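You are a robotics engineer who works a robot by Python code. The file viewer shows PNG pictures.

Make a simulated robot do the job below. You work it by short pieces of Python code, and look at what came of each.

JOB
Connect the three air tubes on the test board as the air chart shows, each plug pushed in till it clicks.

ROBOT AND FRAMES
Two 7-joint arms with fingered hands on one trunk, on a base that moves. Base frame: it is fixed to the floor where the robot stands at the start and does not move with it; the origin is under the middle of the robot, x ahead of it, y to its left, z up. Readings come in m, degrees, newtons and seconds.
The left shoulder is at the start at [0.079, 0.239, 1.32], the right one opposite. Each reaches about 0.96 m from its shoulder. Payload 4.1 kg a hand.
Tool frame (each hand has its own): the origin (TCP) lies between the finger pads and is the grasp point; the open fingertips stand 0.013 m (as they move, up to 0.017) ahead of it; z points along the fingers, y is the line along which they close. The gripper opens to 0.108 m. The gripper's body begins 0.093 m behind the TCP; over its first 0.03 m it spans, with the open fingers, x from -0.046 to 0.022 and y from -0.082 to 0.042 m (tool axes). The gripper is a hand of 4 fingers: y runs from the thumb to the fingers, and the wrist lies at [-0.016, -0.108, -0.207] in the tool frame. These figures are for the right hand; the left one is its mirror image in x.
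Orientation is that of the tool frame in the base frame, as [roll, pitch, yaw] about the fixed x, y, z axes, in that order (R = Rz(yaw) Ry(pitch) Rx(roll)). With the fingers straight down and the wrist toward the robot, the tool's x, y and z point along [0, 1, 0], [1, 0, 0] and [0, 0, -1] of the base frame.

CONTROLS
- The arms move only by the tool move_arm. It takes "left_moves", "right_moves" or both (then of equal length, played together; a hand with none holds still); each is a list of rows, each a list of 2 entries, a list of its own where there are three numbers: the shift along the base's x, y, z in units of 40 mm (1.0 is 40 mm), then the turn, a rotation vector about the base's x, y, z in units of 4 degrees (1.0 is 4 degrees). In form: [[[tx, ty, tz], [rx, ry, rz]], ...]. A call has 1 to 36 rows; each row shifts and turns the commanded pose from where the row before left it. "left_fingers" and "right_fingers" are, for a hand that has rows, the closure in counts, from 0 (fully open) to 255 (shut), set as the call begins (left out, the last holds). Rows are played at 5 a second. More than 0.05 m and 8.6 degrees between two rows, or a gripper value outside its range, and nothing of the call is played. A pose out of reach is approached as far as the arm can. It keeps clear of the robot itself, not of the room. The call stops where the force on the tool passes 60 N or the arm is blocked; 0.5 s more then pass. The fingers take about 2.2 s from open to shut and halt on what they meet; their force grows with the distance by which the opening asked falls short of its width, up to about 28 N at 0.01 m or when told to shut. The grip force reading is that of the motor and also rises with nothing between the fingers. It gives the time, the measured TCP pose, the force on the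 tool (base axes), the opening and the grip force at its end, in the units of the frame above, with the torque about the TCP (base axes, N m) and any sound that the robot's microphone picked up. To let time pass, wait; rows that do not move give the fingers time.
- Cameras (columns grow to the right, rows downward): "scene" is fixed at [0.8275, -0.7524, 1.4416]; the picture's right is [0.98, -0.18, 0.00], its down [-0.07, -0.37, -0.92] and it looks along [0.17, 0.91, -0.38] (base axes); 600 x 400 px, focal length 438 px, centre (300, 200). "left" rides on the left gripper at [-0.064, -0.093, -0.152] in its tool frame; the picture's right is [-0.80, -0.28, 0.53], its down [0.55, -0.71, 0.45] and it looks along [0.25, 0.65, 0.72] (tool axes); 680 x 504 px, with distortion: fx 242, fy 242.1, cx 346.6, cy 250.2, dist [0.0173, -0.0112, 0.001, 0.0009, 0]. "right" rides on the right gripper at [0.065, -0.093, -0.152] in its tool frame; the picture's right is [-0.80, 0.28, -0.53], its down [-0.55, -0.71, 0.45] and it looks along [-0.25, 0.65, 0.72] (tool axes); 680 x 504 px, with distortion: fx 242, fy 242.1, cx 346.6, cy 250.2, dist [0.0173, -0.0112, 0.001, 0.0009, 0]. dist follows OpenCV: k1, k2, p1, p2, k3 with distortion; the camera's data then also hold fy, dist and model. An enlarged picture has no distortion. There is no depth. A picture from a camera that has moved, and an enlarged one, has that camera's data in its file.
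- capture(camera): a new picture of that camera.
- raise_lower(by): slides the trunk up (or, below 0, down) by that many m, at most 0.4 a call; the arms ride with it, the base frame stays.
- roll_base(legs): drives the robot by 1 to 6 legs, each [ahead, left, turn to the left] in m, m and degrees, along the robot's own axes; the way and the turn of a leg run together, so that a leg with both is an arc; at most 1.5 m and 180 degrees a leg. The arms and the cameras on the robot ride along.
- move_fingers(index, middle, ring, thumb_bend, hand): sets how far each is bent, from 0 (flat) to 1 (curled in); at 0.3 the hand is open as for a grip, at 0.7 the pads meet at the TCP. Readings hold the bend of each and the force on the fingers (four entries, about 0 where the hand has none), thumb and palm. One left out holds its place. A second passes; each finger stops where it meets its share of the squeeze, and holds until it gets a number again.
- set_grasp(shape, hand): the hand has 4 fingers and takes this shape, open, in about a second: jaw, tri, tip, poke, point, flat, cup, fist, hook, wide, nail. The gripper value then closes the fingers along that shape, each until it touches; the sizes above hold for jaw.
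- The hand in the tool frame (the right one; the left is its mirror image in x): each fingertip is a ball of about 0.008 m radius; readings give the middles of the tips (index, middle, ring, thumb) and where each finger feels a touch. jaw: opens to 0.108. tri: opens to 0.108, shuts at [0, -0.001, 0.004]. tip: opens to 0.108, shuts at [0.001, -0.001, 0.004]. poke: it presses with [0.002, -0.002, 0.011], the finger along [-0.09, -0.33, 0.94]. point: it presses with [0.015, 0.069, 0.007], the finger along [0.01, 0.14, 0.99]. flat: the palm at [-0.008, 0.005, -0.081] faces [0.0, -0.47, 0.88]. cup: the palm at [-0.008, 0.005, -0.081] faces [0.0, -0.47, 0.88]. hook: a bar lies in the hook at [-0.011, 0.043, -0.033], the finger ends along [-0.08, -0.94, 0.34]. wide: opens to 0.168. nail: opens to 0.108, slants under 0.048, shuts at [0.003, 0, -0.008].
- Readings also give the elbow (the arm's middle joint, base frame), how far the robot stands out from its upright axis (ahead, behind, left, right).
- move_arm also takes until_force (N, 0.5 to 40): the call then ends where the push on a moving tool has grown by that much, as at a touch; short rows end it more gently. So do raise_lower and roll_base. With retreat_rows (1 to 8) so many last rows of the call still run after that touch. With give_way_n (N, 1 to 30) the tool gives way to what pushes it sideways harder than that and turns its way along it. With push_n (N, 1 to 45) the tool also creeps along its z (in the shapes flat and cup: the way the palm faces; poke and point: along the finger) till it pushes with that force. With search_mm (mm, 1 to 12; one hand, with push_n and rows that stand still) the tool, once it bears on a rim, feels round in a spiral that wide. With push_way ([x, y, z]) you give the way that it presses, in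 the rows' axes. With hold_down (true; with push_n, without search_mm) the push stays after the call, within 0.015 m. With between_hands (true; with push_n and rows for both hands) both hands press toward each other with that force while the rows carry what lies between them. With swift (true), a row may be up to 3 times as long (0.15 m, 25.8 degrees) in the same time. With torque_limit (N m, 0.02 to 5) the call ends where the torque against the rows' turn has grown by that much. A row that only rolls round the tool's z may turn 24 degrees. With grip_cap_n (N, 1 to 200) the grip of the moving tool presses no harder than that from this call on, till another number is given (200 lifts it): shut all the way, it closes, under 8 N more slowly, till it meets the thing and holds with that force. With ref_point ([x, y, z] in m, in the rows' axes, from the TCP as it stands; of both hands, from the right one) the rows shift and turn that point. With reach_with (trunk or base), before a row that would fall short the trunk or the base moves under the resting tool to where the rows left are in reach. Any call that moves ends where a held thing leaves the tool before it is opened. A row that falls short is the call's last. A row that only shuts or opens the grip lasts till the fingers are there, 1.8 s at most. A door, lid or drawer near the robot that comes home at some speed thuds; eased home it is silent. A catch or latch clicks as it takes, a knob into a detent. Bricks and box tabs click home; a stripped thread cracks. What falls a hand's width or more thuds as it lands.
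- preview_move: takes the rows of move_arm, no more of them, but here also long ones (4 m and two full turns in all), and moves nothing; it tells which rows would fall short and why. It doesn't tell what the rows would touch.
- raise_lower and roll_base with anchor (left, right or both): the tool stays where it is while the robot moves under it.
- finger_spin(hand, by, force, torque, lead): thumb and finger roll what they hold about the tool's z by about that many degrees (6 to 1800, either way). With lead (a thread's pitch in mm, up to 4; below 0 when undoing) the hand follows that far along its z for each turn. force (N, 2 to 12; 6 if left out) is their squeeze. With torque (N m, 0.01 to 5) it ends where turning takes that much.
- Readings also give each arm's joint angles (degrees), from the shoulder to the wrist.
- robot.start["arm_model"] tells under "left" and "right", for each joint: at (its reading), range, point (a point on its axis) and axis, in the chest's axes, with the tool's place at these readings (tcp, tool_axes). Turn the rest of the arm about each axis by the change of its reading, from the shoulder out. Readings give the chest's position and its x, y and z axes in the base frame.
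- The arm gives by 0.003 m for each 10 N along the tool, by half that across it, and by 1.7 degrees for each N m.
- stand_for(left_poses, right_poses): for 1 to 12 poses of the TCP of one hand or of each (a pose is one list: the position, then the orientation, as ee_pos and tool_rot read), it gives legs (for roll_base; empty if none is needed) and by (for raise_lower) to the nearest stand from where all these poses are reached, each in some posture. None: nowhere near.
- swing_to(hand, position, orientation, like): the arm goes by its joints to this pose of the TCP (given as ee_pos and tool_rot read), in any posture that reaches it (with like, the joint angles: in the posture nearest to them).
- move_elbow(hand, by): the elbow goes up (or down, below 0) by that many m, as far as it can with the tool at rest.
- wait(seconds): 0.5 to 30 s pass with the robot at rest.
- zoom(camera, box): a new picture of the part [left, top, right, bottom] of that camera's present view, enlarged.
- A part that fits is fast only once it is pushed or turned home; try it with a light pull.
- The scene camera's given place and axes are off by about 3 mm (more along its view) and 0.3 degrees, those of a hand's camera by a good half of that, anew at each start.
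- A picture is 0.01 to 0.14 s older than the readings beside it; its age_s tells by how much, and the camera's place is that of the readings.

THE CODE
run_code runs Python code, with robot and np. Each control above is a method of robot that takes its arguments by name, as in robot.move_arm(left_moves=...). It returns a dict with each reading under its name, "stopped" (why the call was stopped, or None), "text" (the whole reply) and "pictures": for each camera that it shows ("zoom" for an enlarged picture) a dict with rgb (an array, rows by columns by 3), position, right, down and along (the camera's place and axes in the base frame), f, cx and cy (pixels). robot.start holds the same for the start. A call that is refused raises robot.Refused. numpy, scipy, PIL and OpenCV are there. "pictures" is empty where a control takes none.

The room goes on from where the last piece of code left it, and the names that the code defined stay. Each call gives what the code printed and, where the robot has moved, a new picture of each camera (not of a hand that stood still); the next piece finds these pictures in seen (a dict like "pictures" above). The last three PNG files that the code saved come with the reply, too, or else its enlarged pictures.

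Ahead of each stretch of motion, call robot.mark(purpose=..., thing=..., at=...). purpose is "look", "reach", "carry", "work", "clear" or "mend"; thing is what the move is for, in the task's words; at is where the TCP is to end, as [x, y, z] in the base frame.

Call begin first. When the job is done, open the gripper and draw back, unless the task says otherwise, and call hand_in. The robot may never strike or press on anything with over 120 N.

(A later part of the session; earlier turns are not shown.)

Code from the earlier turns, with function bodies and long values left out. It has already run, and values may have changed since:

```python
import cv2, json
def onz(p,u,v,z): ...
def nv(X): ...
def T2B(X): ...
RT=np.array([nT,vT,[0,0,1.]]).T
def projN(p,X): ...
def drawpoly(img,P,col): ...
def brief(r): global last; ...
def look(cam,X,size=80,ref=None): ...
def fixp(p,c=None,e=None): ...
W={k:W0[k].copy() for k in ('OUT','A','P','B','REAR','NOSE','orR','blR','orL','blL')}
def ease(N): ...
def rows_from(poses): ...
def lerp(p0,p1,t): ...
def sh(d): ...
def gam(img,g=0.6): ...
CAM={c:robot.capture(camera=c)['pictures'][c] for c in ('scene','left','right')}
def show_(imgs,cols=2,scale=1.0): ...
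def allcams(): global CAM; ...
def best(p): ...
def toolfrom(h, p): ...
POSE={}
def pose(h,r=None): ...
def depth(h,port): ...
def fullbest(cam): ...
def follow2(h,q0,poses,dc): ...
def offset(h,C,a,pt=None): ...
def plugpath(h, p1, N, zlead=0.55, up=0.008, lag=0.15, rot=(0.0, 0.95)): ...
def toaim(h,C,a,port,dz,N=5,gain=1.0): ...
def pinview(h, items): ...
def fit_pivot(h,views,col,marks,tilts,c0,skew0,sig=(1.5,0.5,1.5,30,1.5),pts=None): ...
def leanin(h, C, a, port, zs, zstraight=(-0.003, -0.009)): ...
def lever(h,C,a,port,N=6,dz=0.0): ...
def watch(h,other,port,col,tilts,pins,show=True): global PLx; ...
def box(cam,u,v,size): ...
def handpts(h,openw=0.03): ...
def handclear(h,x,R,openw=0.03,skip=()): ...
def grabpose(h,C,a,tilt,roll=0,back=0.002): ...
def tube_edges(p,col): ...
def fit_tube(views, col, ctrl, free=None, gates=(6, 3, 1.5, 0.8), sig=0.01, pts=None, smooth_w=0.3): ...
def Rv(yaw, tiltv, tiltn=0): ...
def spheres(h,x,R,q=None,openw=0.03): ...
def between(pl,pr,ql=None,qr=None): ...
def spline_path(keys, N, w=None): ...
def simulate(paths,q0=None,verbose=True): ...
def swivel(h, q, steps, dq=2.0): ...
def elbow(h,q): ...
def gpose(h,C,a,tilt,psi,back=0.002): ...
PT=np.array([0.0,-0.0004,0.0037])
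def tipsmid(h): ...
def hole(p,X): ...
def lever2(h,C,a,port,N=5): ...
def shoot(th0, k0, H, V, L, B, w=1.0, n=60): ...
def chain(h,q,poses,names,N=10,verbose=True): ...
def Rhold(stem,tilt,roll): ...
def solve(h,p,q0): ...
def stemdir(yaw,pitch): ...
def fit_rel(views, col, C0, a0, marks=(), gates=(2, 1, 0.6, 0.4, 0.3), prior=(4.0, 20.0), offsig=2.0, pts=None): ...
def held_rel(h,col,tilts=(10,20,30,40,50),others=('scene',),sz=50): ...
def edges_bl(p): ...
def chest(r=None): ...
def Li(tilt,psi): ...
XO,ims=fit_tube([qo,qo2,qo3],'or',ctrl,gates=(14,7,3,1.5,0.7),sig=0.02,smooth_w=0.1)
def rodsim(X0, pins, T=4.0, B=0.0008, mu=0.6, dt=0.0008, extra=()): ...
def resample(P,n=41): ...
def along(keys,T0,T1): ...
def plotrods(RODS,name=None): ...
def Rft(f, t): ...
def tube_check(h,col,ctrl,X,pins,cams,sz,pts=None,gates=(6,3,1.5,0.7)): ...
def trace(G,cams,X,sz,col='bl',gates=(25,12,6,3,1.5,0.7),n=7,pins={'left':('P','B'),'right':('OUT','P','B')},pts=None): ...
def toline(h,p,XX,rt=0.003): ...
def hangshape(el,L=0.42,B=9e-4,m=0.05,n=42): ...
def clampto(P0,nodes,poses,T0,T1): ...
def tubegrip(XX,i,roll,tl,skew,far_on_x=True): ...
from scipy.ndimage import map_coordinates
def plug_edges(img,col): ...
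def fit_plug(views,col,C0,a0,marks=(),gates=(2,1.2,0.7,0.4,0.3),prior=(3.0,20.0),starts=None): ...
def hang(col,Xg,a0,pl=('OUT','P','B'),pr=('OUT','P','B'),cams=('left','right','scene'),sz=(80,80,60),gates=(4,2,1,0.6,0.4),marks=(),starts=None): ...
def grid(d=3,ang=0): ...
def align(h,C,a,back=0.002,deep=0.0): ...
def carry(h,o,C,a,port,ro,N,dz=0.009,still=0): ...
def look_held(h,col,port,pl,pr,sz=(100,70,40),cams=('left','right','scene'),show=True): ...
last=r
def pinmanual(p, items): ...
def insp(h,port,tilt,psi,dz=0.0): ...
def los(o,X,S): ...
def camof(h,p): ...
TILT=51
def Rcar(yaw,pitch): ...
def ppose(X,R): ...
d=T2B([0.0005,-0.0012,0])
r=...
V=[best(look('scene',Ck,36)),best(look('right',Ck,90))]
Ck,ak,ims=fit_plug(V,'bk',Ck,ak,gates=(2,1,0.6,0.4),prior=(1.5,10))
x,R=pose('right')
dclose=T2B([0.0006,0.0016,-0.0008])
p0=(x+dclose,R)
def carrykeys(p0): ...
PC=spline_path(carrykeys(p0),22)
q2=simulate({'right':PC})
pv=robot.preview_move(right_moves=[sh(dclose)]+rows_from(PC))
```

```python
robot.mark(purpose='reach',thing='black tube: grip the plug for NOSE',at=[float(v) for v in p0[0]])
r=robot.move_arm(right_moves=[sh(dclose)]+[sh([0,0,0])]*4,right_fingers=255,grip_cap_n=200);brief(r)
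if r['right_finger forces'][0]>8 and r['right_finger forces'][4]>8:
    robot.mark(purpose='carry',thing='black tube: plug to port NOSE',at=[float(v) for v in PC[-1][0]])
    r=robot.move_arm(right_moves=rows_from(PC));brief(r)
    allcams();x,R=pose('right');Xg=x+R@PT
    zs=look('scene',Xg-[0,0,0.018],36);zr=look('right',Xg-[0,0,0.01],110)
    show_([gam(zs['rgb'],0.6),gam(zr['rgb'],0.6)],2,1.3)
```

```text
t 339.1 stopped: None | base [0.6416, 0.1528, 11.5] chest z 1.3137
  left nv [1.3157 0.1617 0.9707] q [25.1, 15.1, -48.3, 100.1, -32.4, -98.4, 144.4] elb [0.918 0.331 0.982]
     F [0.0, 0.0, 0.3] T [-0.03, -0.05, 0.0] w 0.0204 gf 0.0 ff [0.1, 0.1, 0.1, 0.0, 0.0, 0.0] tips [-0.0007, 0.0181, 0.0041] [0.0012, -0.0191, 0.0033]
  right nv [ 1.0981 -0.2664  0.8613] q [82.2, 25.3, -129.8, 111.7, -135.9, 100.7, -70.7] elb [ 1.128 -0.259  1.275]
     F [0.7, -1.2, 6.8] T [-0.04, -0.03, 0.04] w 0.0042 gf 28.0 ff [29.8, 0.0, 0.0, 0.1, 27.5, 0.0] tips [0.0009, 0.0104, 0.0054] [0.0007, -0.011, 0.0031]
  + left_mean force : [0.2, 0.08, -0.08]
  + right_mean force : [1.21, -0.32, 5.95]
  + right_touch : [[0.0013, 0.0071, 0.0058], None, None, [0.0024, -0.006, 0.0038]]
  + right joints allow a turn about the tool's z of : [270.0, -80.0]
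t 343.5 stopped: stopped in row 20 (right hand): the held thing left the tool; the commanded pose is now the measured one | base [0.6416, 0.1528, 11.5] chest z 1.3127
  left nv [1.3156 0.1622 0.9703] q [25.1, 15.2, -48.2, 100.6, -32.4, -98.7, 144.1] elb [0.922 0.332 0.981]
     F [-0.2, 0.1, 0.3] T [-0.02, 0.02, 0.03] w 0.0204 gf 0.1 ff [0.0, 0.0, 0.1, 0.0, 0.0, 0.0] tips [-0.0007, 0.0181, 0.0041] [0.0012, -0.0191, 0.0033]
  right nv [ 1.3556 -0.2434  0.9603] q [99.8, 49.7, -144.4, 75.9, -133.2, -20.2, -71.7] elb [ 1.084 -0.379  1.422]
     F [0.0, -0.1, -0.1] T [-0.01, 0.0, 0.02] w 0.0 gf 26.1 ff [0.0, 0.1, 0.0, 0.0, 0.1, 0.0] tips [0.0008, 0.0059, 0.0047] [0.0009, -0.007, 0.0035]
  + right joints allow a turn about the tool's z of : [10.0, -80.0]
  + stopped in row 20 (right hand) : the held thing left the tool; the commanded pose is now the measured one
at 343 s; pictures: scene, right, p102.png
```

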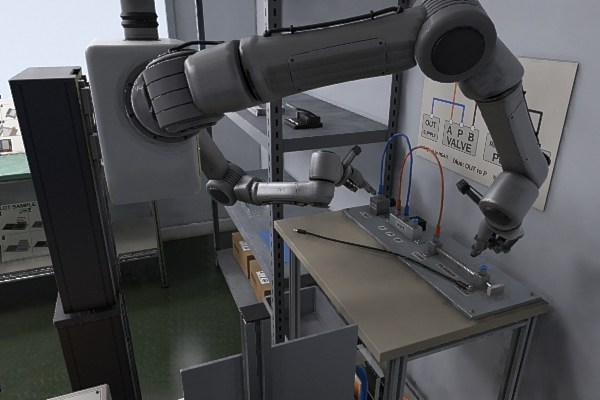

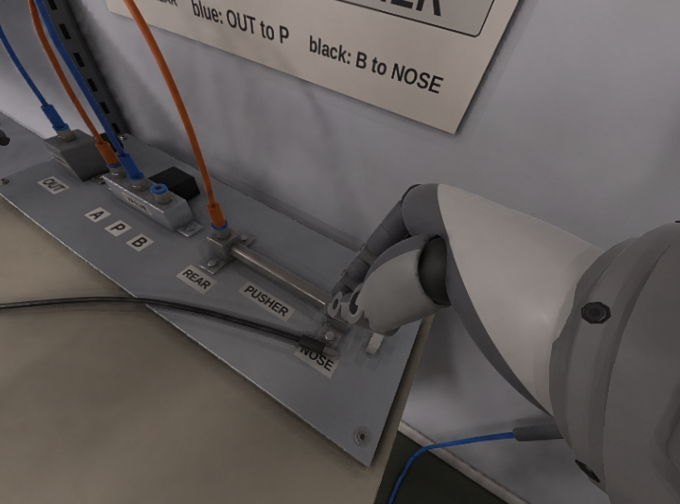

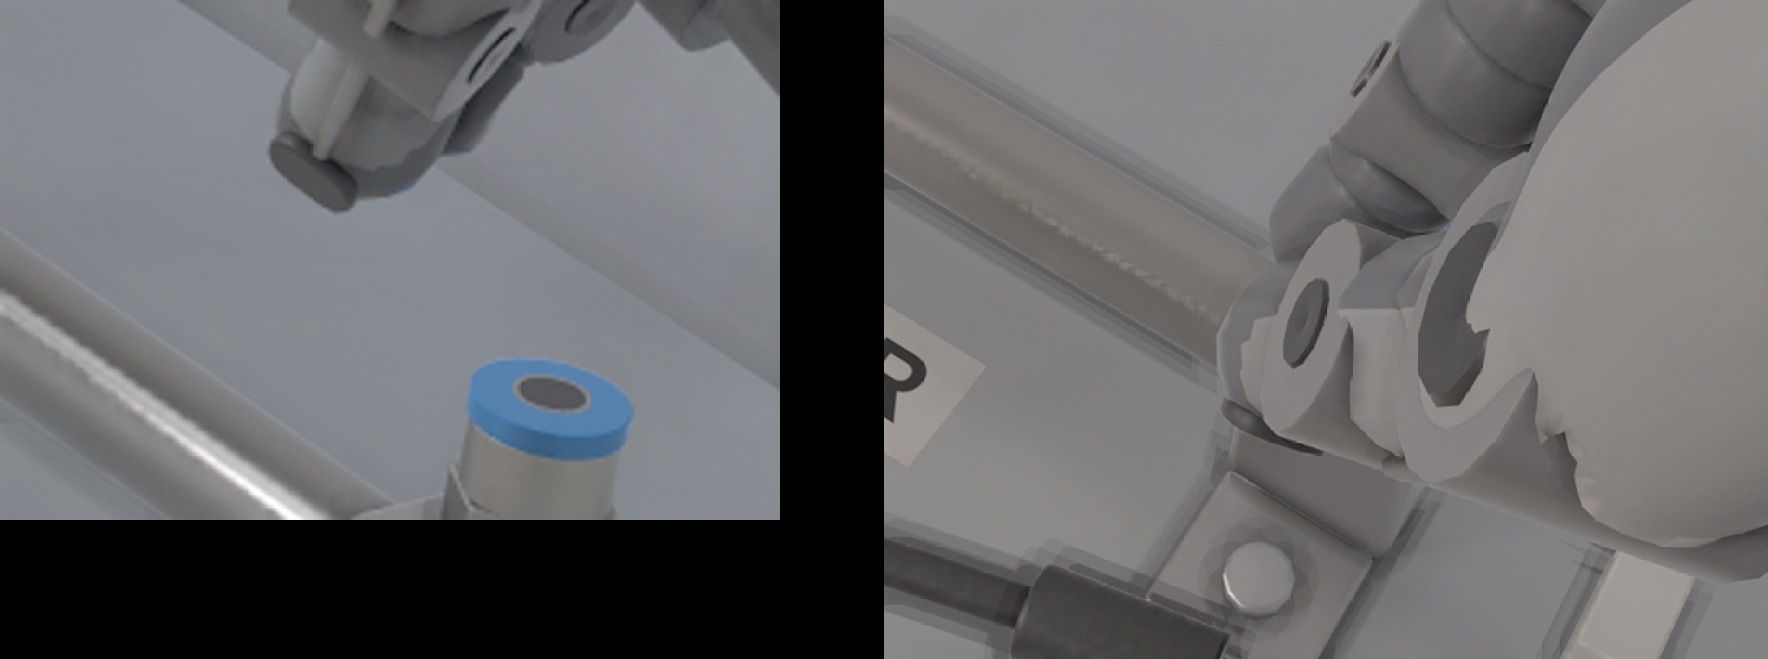

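```python
allcams()
Z=[box('scene',385,258,110),box('scene',440,275,90),box('scene',335,240,90),box('right',130,305,260),box('right',260,330,200)]
show_([gam(z['rgb'],0.7) for z in Z]+[gam(CAM['left']['rgb'],0.7)],3,0.95)
```

```text
at 343 s; pictures: p103.png
```

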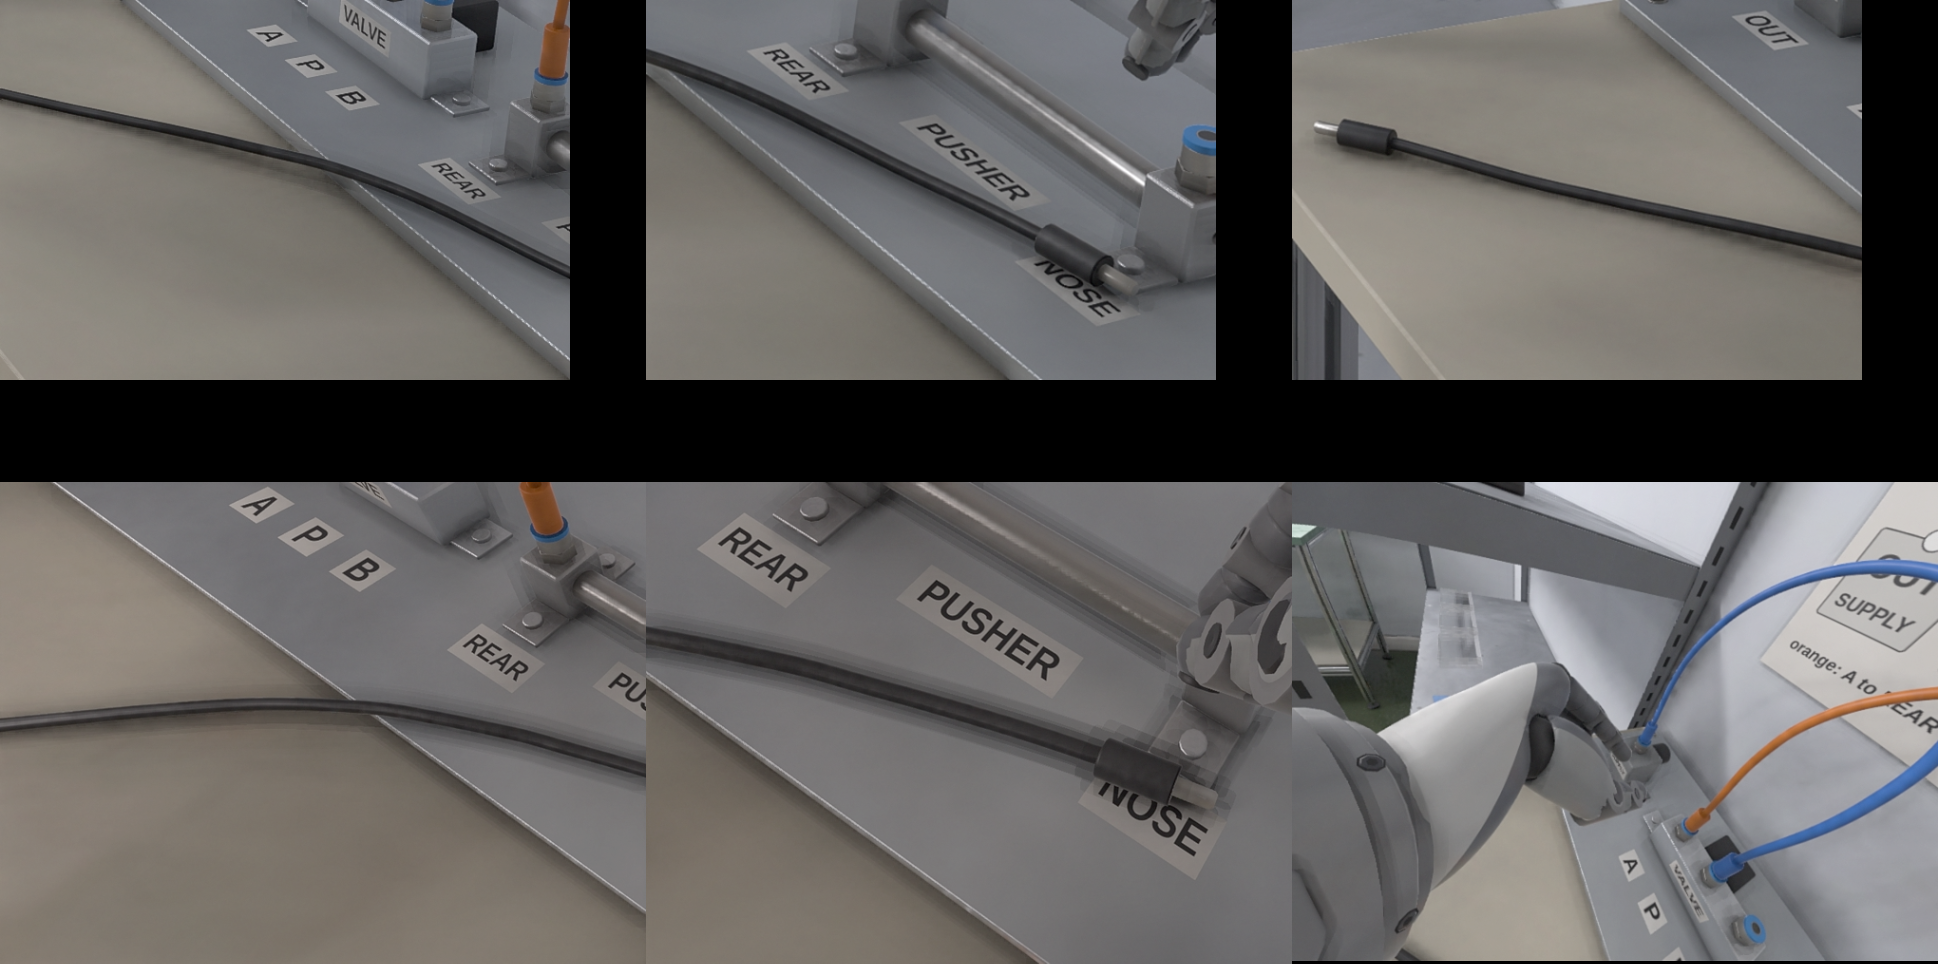

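```python
s=0.95
pinview('right',[(k,look('right',W[k],70)) for k in ('B',)])
V=[best(z) for z in Z]
G=[onz(V[2],(1396-1292)/s,143/s,0.855),onz(V[2],(1560-1292)/s,189/s,0.852),onz(V[0],60/s,106/s,0.852),onz(V[0],200/s,136/s,0.857),onz(V[0],320/s,163/s,0.863),onz(V[0],450/s,212/s,0.863),onz(V[1],(900-646)/s,167/s,0.863),onz(V[1],(1040-646)/s,238/s,0.866)]
G=np.array(G);print(np.round(G@RT,3))
def edges_bk(p):
    P,Nn=plug_edges(p['rgb'],'bk');return P[::2]
XK,ims=fit_tube(V,'bk',resample(G@RT,10),gates=(5,3,1.5,0.8,0.5),sig=0.008,smooth_w=0.3,pts=[edges_bk(p) for p in V])
KN=XK@RT;sK=np.r_[0,np.cumsum(np.linalg.norm(np.diff(KN,axis=0),axis=1))]
print(np.round(np.c_[sK,KN][::10],4))
show_(ims,3,0.95)
```

```text
right pinned by ['B'] [ 0.04  0.02  0.04  0.01 -0.01 -0.01]
[[ 1.116  0.176  0.855]
 [ 1.169  0.111  0.852]
 [ 1.188  0.092  0.852]
 [ 1.238  0.025  0.857]
 [ 1.276 -0.033  0.863]
 [ 1.309 -0.099  0.863]
 [ 1.324 -0.152  0.863]
 [ 1.337 -0.216  0.866]]
[[ 0.      1.1169  0.1772  0.854 ]
 [ 0.015   1.1265  0.1656  0.8531]
 [ 0.03    1.136   0.1541  0.8524]
 [ 0.0451  1.1456  0.1425  0.8518]
 [ 0.0602  1.1553  0.1309  0.8514]
 [ 0.0753  1.1649  0.1192  0.8513]
 [ 0.0904  1.1743  0.1074  0.8515]
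 [ 0.1055  1.1834  0.0954  0.8522]
 [ 0.1206  1.1922  0.0831  0.8534]
 [ 0.1357  1.2008  0.0708  0.8547]
 [ 0.1508  1.2095  0.0585  0.8561]
 [ 0.1658  1.2183  0.0464  0.8571]
 [ 0.1808  1.2274  0.0345  0.8579]
 [ 0.1959  1.2368  0.0227  0.8586]
 [ 0.2111  1.2464  0.0111  0.8592]
 [ 0.2263  1.2562 -0.0006  0.8597]
 [ 0.2415  1.2656 -0.0126  0.8602]
 [ 0.2566  1.2742 -0.025   0.8606]
 [ 0.2718  1.2817 -0.0381  0.861 ]
 [ 0.2869  1.2883 -0.0518  0.8614]
 [ 0.3021  1.2941 -0.0657  0.862 ]
 [ 0.3172  1.2995 -0.0799  0.8627]
 [ 0.3324  1.3045 -0.0941  0.8634]
 [ 0.3475  1.3093 -0.1084  0.8639]
 [ 0.3625  1.314  -0.1228  0.8637]
 [ 0.3776  1.3186 -0.1372  0.8629]
 [ 0.3928  1.323  -0.1516  0.8619]
 [ 0.4079  1.3272 -0.1661  0.8612]
 [ 0.423   1.3312 -0.1807  0.8611]
 [ 0.4381  1.3349 -0.1953  0.8615]
 [ 0.4533  1.3386 -0.21    0.8622]]
at 343 s; pictures: p104.png
```

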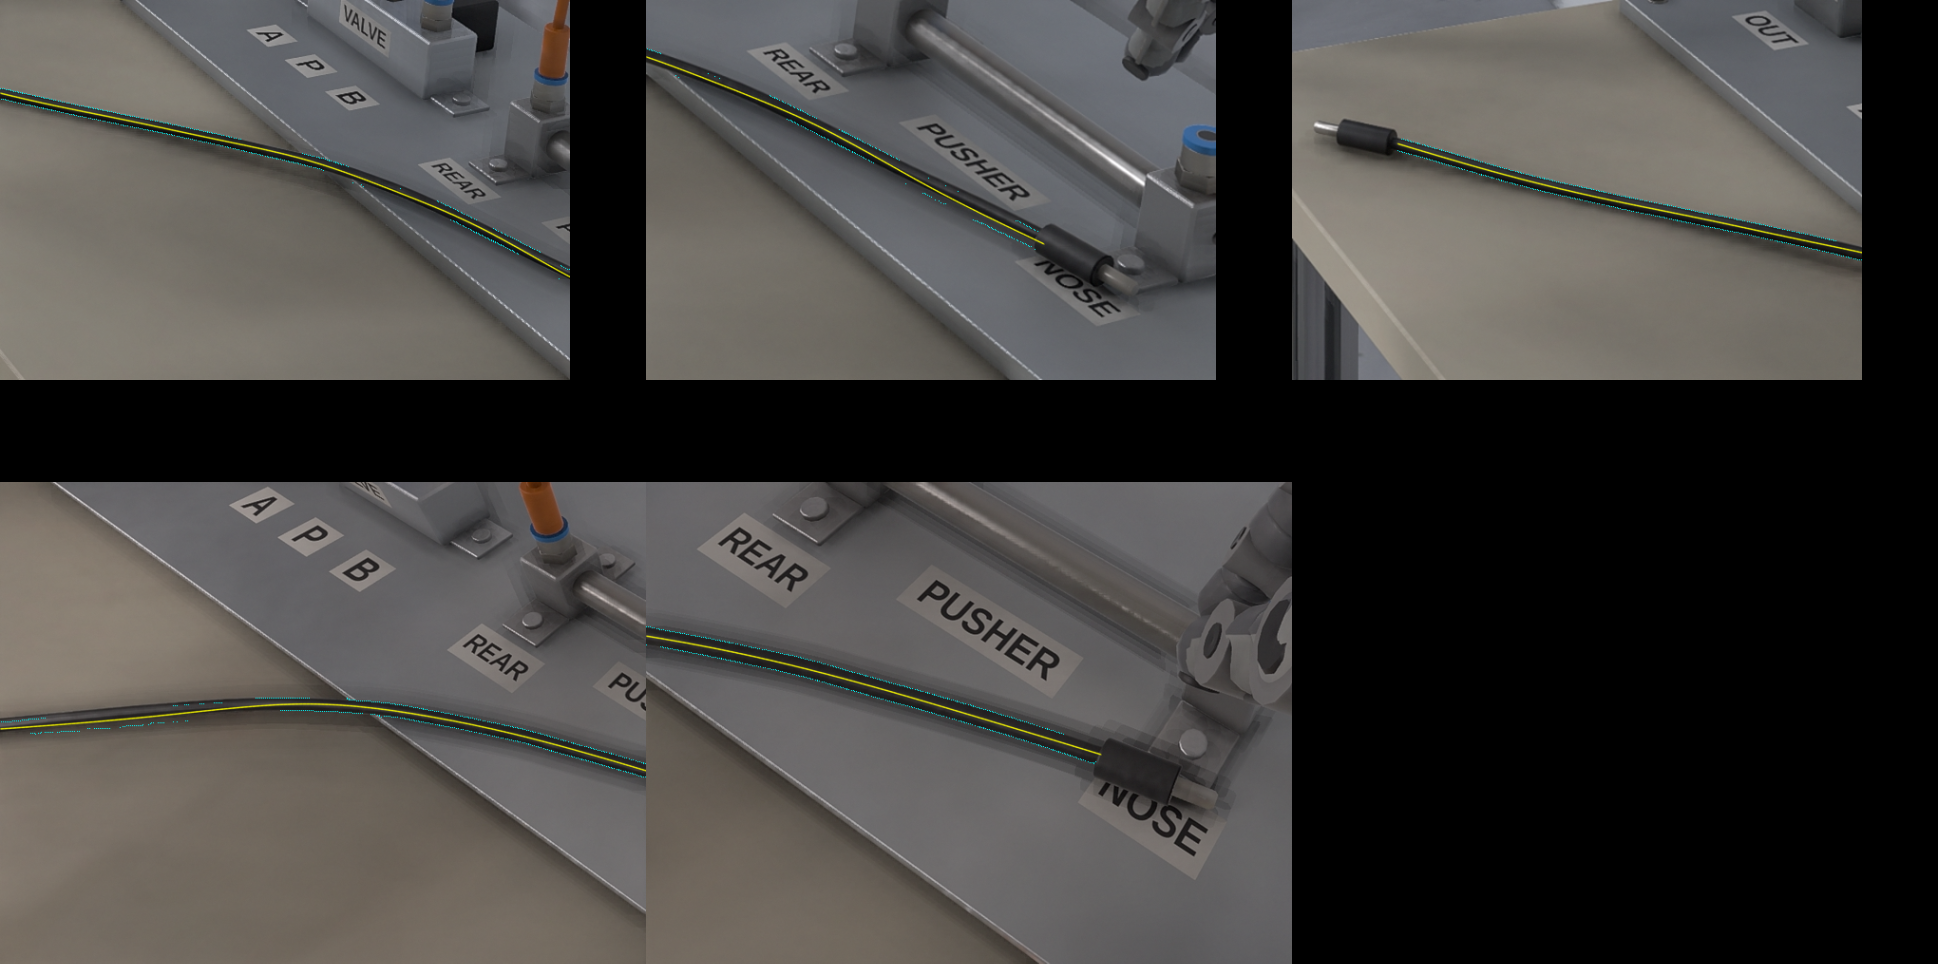

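```python
qR=np.array(last['right_joint angles']);qL=np.array(last['left_joint angles']);pr0=pose('right')
i0=int(np.argmin(np.abs(sK-0.231)));XP=XK[i0]+[0,0,0.001];tg=nv(XK[i0+5]-XK[i0-5]);tg/=np.linalg.norm(tg);print(nv(XP),tg,'yaw',np.degrees(np.arctan2(tg[0],-tg[1])))
for yaw in (25,38):
  for tv in (-35,-20,0,20):
    R=Rv(yaw,tv);pk=(XP-R@PT,R)
    mid=(T2B([1.30,-0.14,0.98]),lerp(pr0,pk,0.55)[1])
    HBp=(T2B([1.35,-0.06,1.125]),Rv(0,tv-5));HNp=(T2B([1.36,-0.11,1.10]),Rv(0,tv+10));up=(T2B([1.26,-0.05,1.10]),Rv(yaw*0.6,tv))
    qq=chain('right',qR,[pr0,mid,(pk[0]+[0,0,0.04],R),pk,up,HBp,HNp],['']*6,verbose=False)
    print(yaw,tv,'pick',np.round(qq[3]),'hB',np.round(qq[5]),'hN',np.round(qq[6]),'hand',handclear('right',*pk,0.02)[:2],'left',between(pose('left'),pk,qL,qq[3]))
```

```text
[ 1.2591 -0.0042  0.8609] [ 0.6241 -0.7806  0.033 ] yaw 38.64150517595753
25 -35 pick [  99.    6. -127.   87. -132.   64.  -87.] hB [ 118.   22. -123.   77.  -98.   73. -115.] hN [ 115.   35. -122.   85. -102.   60. -110.] hand [(-0.001, 'board', 1), (0.002, 'table', 0)] left (-0.054, 63, 62)
25 -20 pick [  97.   16. -124.   92. -138.   53.  -83.] hB [ 119.   29. -123.   83.  -96.   61. -110.] hN [ 114.   42. -122.   88. -101.   47. -107.] hand [(-0.001, 'board', 1), (0.002, 'table', 0)] left (-0.023, 63, 63)
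25 0 pick [  91.   30. -117.   94. -143.   36.  -82.] hB [ 119.   39. -124.   88.  -94.   44. -104.] hN [ 111.   52. -123.   91.  -96.   29. -106.] hand [(-0.0, 'board', 1), (0.003, 'table', 0)] left (0.012, 63, 53)
25 20 pick [  82.   39. -112.   89. -138.   14.  -89.] hB [ 120.   45. -132.   92.  -89.   20. -100.] hN [ 103.   60. -121.   91.  -77.   10. -123.] hand [(-0.0, 'board', 1), (0.003, 'table', 12)] left (0.062, 65, 52)
38 -35 pick [  95.   13. -123.   95. -147.   64.  -94.] hB [ 116.   23. -118.   77. -102.   77. -116.] hN [ 112.   37. -117.   85. -106.   64. -111.] hand [(0.002, 'board', 1), (0.002, 'table', 0)] left (-0.026, 63, 63)
38 -20 pick [  95.   22. -121.   96. -147.   48.  -91.] hB [ 119.   30. -122.   83.  -97.   62. -110.] hN [ 114.   43. -121.   88. -101.   48. -107.] hand [(0.002, 'board', 1), (0.002, 'table', 0)] left (0.004, 63, 63)
38 0 pick [  92.   31. -120.   92. -144.   24.  -91.] hB [ 124.   35. -134.   88.  -88.   36. -104.] hN [ 117.   47. -134.   90.  -90.   22. -105.] hand [(0.002, 'board', 1), (0.003, 'table', 0)] left (0.035, 63, 53)
   short right 0.0141 [ 132.   31. -147.  101. -148.    4.  -26.]
   short right 0.0363 [ 133.   29. -147.  102. -162.    6.   -9.]
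   short right 0.0595 [ 133.   29. -147.   97. -143.    3.  -26.]
   short right 0.0782 [ 134.   27. -147.   98. -157.    5.   -9.]
   short right 0.0552 [ 134.   26. -147.   94. -138.    3.  -26.]
   short right 0.0438 [ 134.   26. -147.   97. -154.    5.   -9.]
   short right 0.0265 [ 132.   29. -147.   95. -140.    3.  -26.]
   short right 0.0216 [ 132.   28. -147.   97. -157.    4.   -8.]
   short right 0.0133 [ 130.   30. -147.   95. -145.    2.  -21.]
38 20 pick [  91.   32. -126.   82. -136.   -4.  -89.] hB [ 134.   27. -147.   98. -157.    5.   -9.] hN [ 123.   41. -140.   95. -149.    3.  -25.] hand [(0.002, 'board', 1), (0.003, 'table', 12)] left (0.082, 65, 52)
at 343 s; pictures: none, as the robot has not moved
```

```python
RPk=Rv(37,-18);pk=(XP-RPk@PT,RPk);hov=(pk[0]+[0,0,0.025],RPk)
N=18
PR=spline_path([pr0,(T2B([1.315,-0.14,0.955]),lerp(pr0,hov,0.6)[1]),hov],N)
for X,ps in (([1.29,0.215,0.98],18),([1.28,0.21,0.985],20),([1.27,0.20,0.99],24),([1.30,0.21,0.975],15)):
    LW=(T2B(X),Li(38,ps));PL=[lerp(pose('left'),LW,t) for t in ease(9)];PL+=[PL[-1]]*(N-9)
    print(X,ps);qs=simulate({'left':PL,'right':PR})
print(np.round(qs['right'][::3]),np.abs(np.array(rows_from(PR))).max(0),'orange',min(toline('right',p,XO) for p in PR))
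```

```text
[1.29, 0.215, 0.98] 18
left end q [ 19.  26. -46. 113. -27. -92. 139.] arm (0.036, 'rpost') hand (0.058, 'shelf', 11) max dq 1.9
right end q [  97.   24. -120.   98. -144.   47.  -92.] arm (0.145, 'table') hand (0.017, 'board', 0) max dq 5.8
between ((0.076, 63, 53), 18)
[1.28, 0.21, 0.985] 20
left end q [ 18.  27. -46. 116. -27. -92. 138.] arm (0.041, 'rpost') hand (0.06, 'shelf', 11) max dq 2.2
right end q [  97.   24. -120.   98. -144.   47.  -92.] arm (0.145, 'table') hand (0.017, 'board', 0) max dq 5.8
between ((0.081, 66, 53), 18)
[1.27, 0.2, 0.99] 24
left end q [ 18.  28. -47. 119. -26. -90. 136.] arm (0.045, 'rpost') hand (0.066, 'shelf', 11) max dq 2.7
right end q [  97.   24. -120.   98. -144.   47.  -92.] arm (0.145, 'table') hand (0.017, 'board', 0) max dq 5.8
between ((0.087, 69, 53), 18)
[1.3, 0.21, 0.975] 15
left end q [ 20.  23. -46. 110. -29. -93. 141.] arm (0.038, 'rpost') hand (0.063, 'OUT', 0) max dq 1.3
right end q [  97.   24. -120.   98. -144.   47.  -92.] arm (0.145, 'table') hand (0.017, 'board', 0) max dq 5.8
between ((0.059, 63, 53), 18)
[[ 100.   50. -144.   76. -133.  -20.  -72.]
 [ 102.   49. -143.   81. -133.  -12.  -78.]
 [ 103.   48. -136.   89. -134.    2.  -88.]
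 [ 102.   46. -128.   97. -138.   19.  -92.]
 [ 101.   38. -123.  100. -142.   33.  -92.]
 [  99.   30. -121.  100. -144.   42.  -92.]
 [  97.   24. -120.   98. -144.   47.  -92.]] [[0.2658 0.4034 0.2324]
 [0.725  0.5363 0.4988]] orange 0.037
at 343 s; pictures: none, as the robot has not moved
```

```python
LW=(T2B([1.285,0.205,0.98]),Li(38,19));PL=[lerp(pose('left'),LW,t) for t in ease(9)];PL+=[PL[-1]]*(N-9)
pv=robot.preview_move(left_moves=rows_from(PL),right_moves=rows_from(PR));print(pv['text'][:30])
if 'every row is in reach' in pv['text']:
    robot.mark(purpose='mend',thing='black tube: reach for its raised middle after the slip',at=[float(v) for v in hov[0]])
    r=robot.move_arm(left_moves=rows_from(PL),right_moves=rows_from(PR),right_fingers=208);brief(r)
    allcams()
    Z=[look('scene',XP+[0,0,0.01],60),look('right',XP,220)]
    show_([gam(z['rgb'],0.7) for z in Z],2,1.3)
```

```text
every row is in reach
left fin
t 347.6 stopped: None | base [0.6416, 0.1528, 11.5] chest z 1.3147
  left nv [1.2865 0.2043 0.9813] q [18.7, 25.2, -46.9, 113.3, -28.5, -91.7, 139.0] elb [0.879 0.398 0.988]
     F [0.4, 0.1, 0.3] T [0.02, 0.0, 0.01] w 0.0204 gf 0.1 ff [0.0, 0.1, 0.1, 0.0, 0.0, 0.1] tips [-0.0007, 0.0181, 0.0041] [0.0012, -0.0191, 0.0033]
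  right nv [ 1.2598 -0.002   0.8884] q [94.8, 25.4, -117.8, 97.8, -145.2, 48.1, -94.1] elb [ 1.136 -0.229  1.363]
     F [0.6, 1.0, 0.2] T [0.01, -0.04, -0.01] w 0.0187 gf 0.1 ff [0.0, 0.0, 0.0, 0.0, 0.0, 0.1] tips [-0.0002, 0.0168, 0.0032] [-0.0016, -0.0183, 0.0036]
  + left joints allow a turn about the tool's z of : [240.0, -70.0]
  + right joints allow a turn about the tool's z of : [50.0, -80.0]
at 348 s; pictures: scene, right, left, p105.png
```

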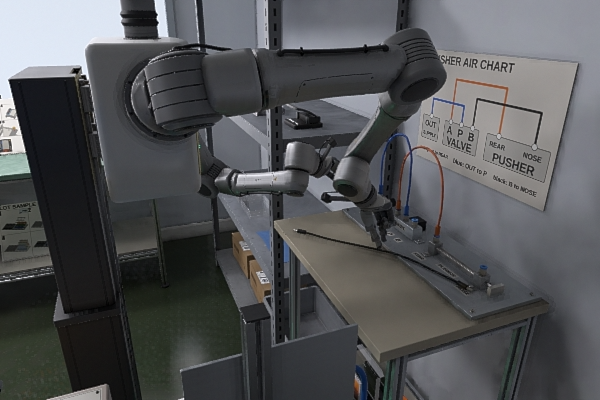

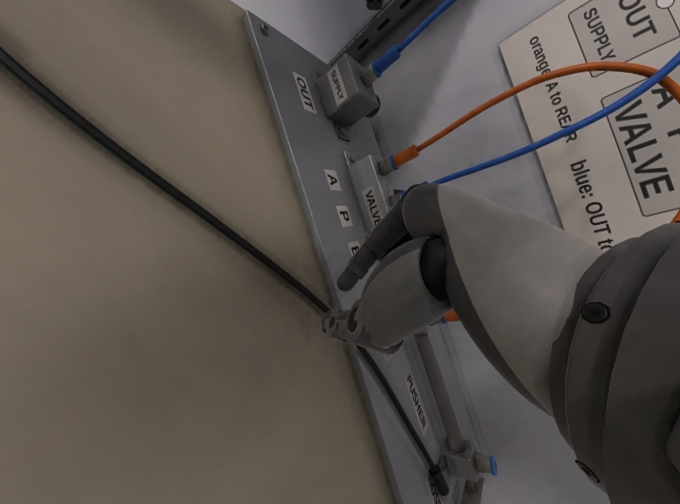

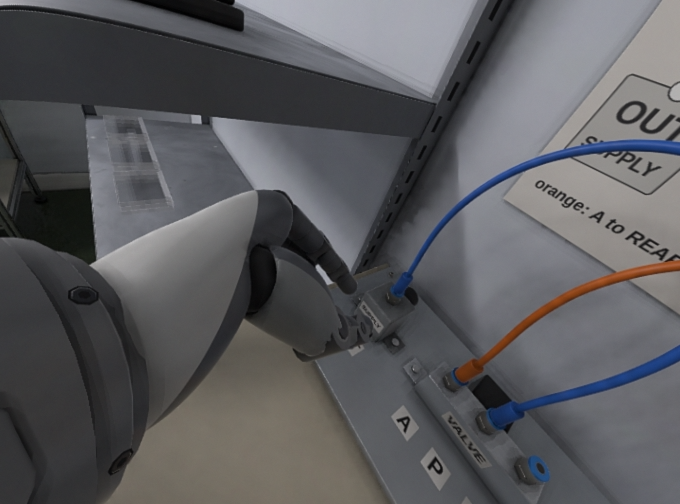

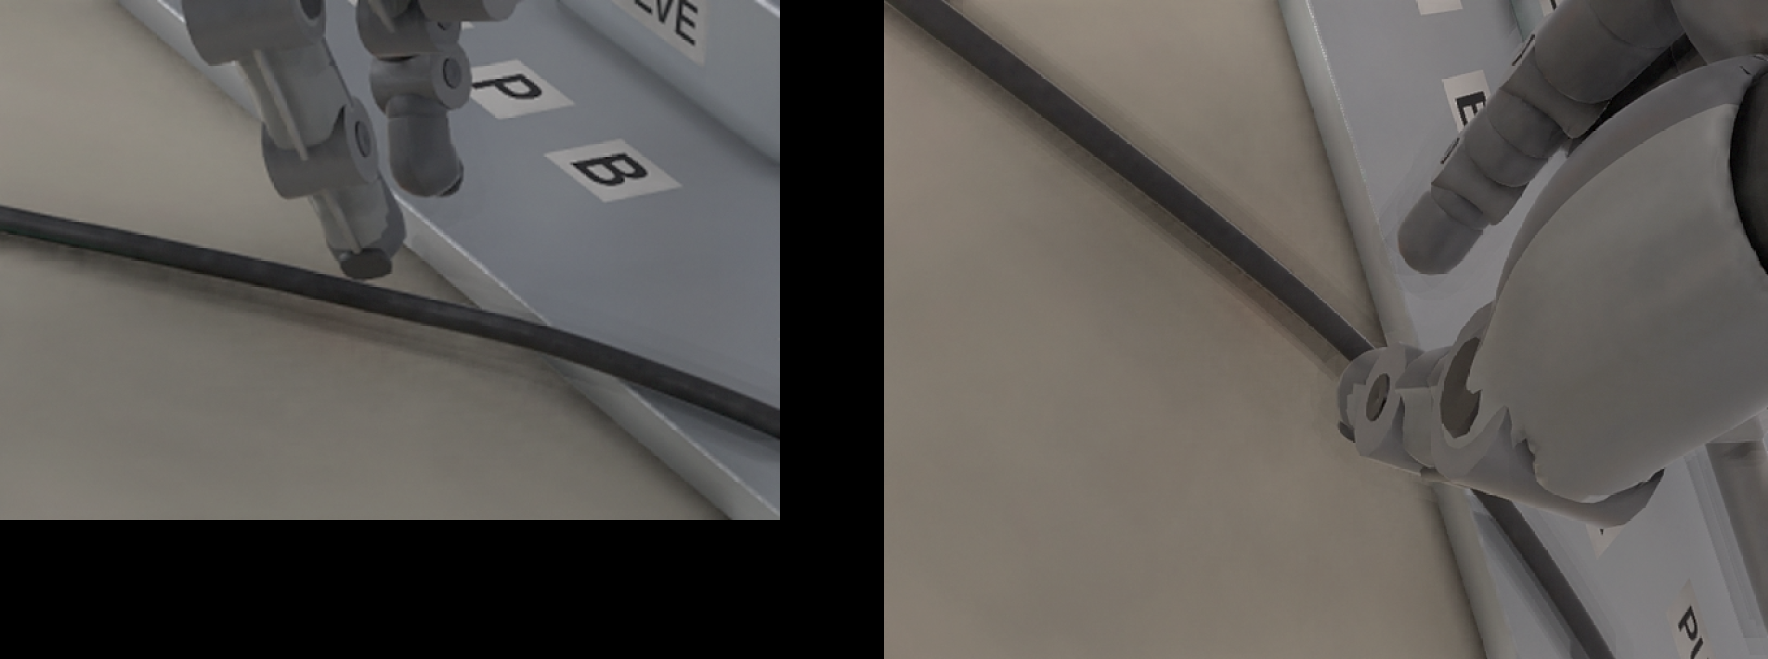

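```python
Vold=V
pinview('right',[('NOSE',look('right',W['NOSE'],70))]);POSE['right']=(last,toolfrom('right',Z[1]))
Z2=[Z[0],Z[1],box('right',130,150,260)]
def edges_dark(p):
    P,Nn=plug_edges(p['rgb'],'bk');g=cv2.GaussianBlur(p['rgb'].astype(float).mean(2),(0,0),1.0)
    f=lambda k:map_coordinates(g,[P[:,1]-0.5+k*Nn[:,1],P[:,0]-0.5+k*Nn[:,0]],order=1,mode='nearest')
    a_,b_=f(-3.5),f(3.5);ok=np.minimum(a_,b_)<0.68*np.maximum(a_,b_)
    return P[ok][::2]
VV=[best(z) for z in Z2]+[Vold[3]]
sub=(sK>0.08)&(sK<0.33)
XK2,ims=fit_tube(VV,'bk',resample(KN[sub],7),gates=(4,2,1,0.6),sig=0.008,smooth_w=0.2,pts=[edges_dark(p) for p in VV])
K2=XK2@RT;print(np.round(K2[::10],4))
x,R=pose('right');print('PT',nv(x+R@PT))
show_(ims,2,1.1)
```

```text
right pinned by ['NOSE'] [ 0.05 -0.03  0.22 -0.02 -0.04  0.  ]
[[ 1.1642  0.1109  0.8572]
 [ 1.1755  0.1006  0.8551]
 [ 1.1865  0.0901  0.8535]
 [ 1.197   0.079   0.8529]
 [ 1.2067  0.0674  0.8534]
 [ 1.2161  0.0556  0.8544]
 [ 1.2256  0.044   0.8552]
 [ 1.2351  0.0324  0.8557]
 [ 1.2444  0.0207  0.8562]
 [ 1.2534  0.0085  0.8571]
 [ 1.2618 -0.0042  0.8583]
 [ 1.2698 -0.0171  0.8597]
 [ 1.2772 -0.0304  0.861 ]
 [ 1.284  -0.0438  0.8622]
 [ 1.2902 -0.0576  0.8632]
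 [ 1.2958 -0.0716  0.8639]
 [ 1.301  -0.0857  0.8644]]
PT [ 1.2589 -0.004   0.8852]
at 348 s; pictures: p106.png
```

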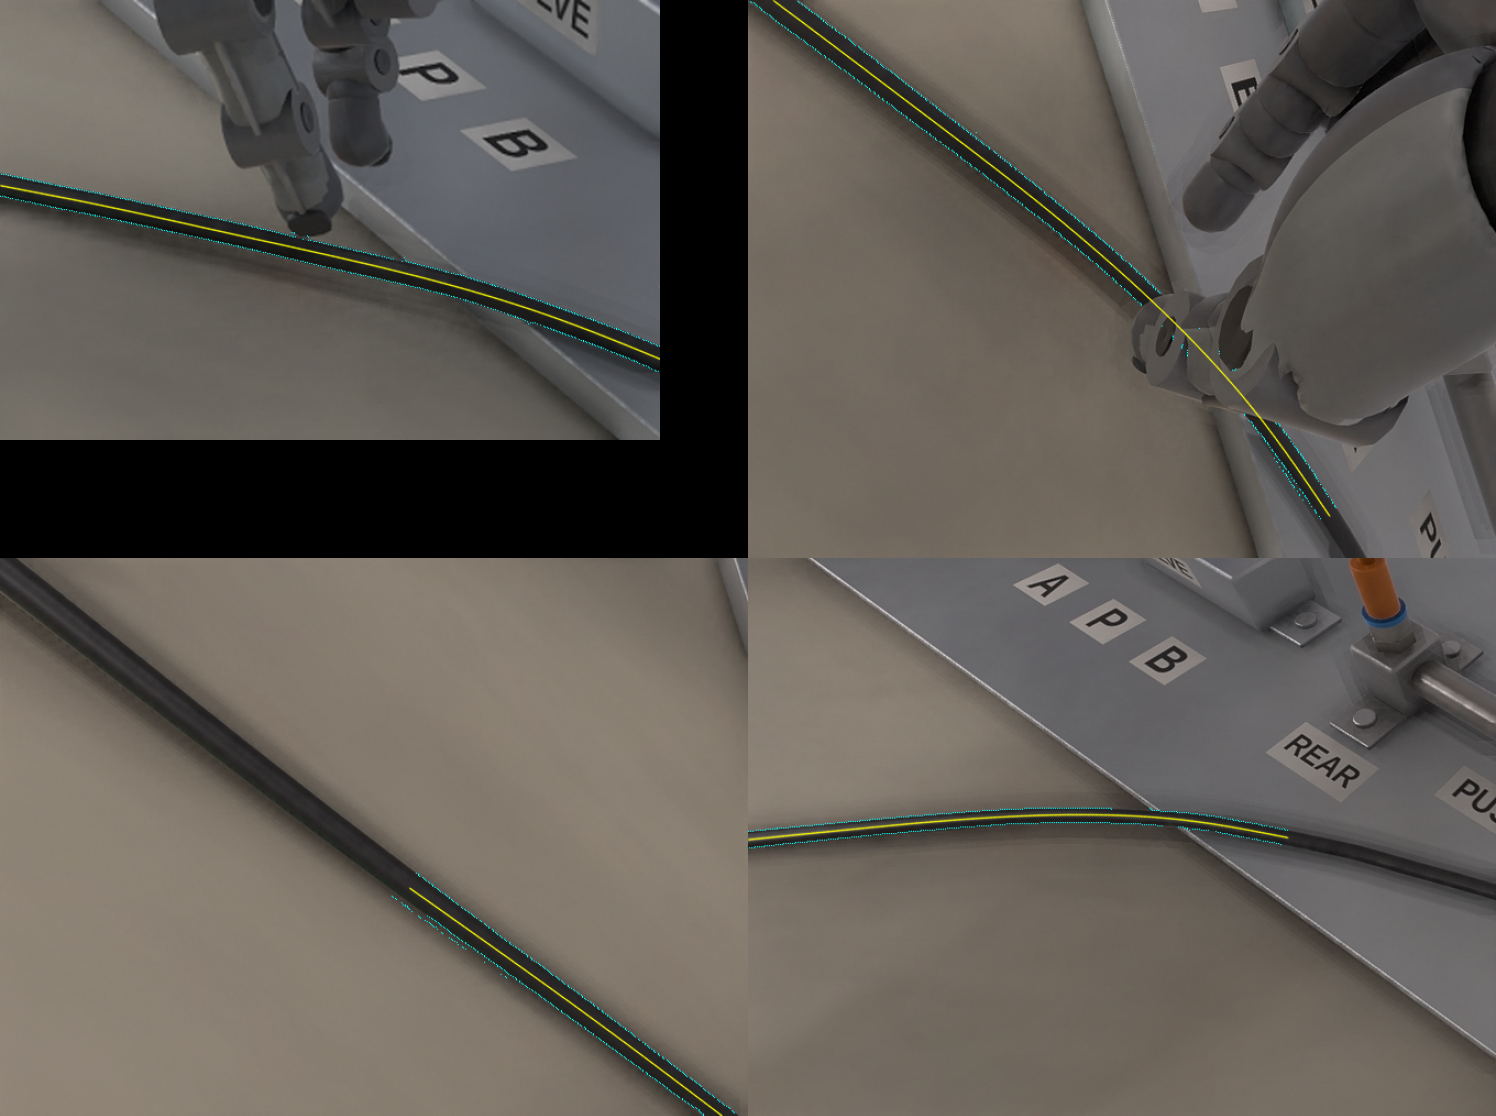

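```python
XP=T2B([1.2614,-0.0038,0.8584]);RPk=Rv(35,-36);pk=(XP-RPk@PT,RPk);p0=pose('right')
T={'right':(pk[0]+[0,0,0.004],RPk)}
ps=[p0]+[(p0[0]+np.r_[fr*(T['right'][0]-p0[0])[:2],fz*(T['right'][0]-p0[0])[2]],lerp(p0,T['right'],fr)[1]) for fr,fz in ((0.15,0.05),(0.42,0.18),(0.72,0.38),(0.92,0.62),(1,0.85),(1,1))]
qs=simulate({'right':ps});print(handclear('right',*pk,0.016)[:3])
robot.mark(purpose='reach',thing='black tube: its raised middle',at=[float(v) for v in pk[0]])
r=robot.move_arm(right_moves=rows_from(ps),right_fingers=216)
r=robot.move_arm(right_moves=[sh([0,0,-0.0012])]*4,until_force=2.0);brief(r)
allcams();Z=[look('scene',XP+[0,0,0.005],36),look('right',XP,120)]
x,R=pose('right');print('PT',nv(x+R@PT))
ims=[]
for z in Z:
    im=gam(z['rgb'],0.65).copy();zz=fixp(z);drawpoly(im,projN(zz,XK2)[::4]-0.5,(255,255,0)) if False else None
    for t in (PT,last['right_fingertips'][0],last['right_fingertips'][3]):
        u,v=projN(zz,(x+R@np.array(t))[None])[0];cv2.circle(im,(int(u),int(v)),3,(255,0,0),-1)
    ims.append(im)
show_(ims,2,1.3)
```

```text
right end q [  94.   13. -121.   92. -145.   66.  -96.] arm (0.101, 'table') hand (-0.004, 'board', 0) max dq 5.4
between ((0.033, 63, 63), 5)
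[(-0.001, 'table', 0), (0.0, 'board', 2), (0.076, 'valve', 6)]
t 351.2 stopped: stopped in row 4 (right hand): the force on the tool changed by as much as was asked; the commanded pose now lies on the row's line, as far along as the tool got | base [0.6416, 0.1528, 11.5] chest z 1.3146
  left nv [1.2866 0.2045 0.9813] q [18.7, 25.2, -46.9, 113.3, -28.5, -91.7, 139.0] elb [0.879 0.396 0.987]
     F [0.4, -0.8, -0.2] T [0.0, -0.03, 0.03] w 0.0204 gf 0.0 ff [0.0, 0.0, 0.1, 0.0, 0.0, 0.0] tips [-0.0007, 0.0181, 0.0041] [0.0012, -0.0191, 0.0033]
  right nv [ 1.2606 -0.0008  0.8627] q [93.5, 12.5, -121.7, 92.2, -145.2, 66.2, -95.3] elb [ 1.129 -0.15   1.328]
     F [1.0, 0.8, 0.6] T [0.04, 0.02, -0.04] w 0.0156 gf 0.1 ff [0.0, 0.1, 0.1, 0.1, 0.3, 0.0] tips [0.0, 0.0161, 0.0038] [-0.0001, -0.0177, 0.0037]
  + right joints allow a turn about the tool's z of : [10.0, -40.0]
  + stopped in row 4 (right hand) : the force on the tool changed by as much as was asked; the commanded pose now lies on the row's line, as far along as the tool got
PT [ 1.2616 -0.0028  0.8597]
at 351 s; pictures: scene, right, p107.png
```

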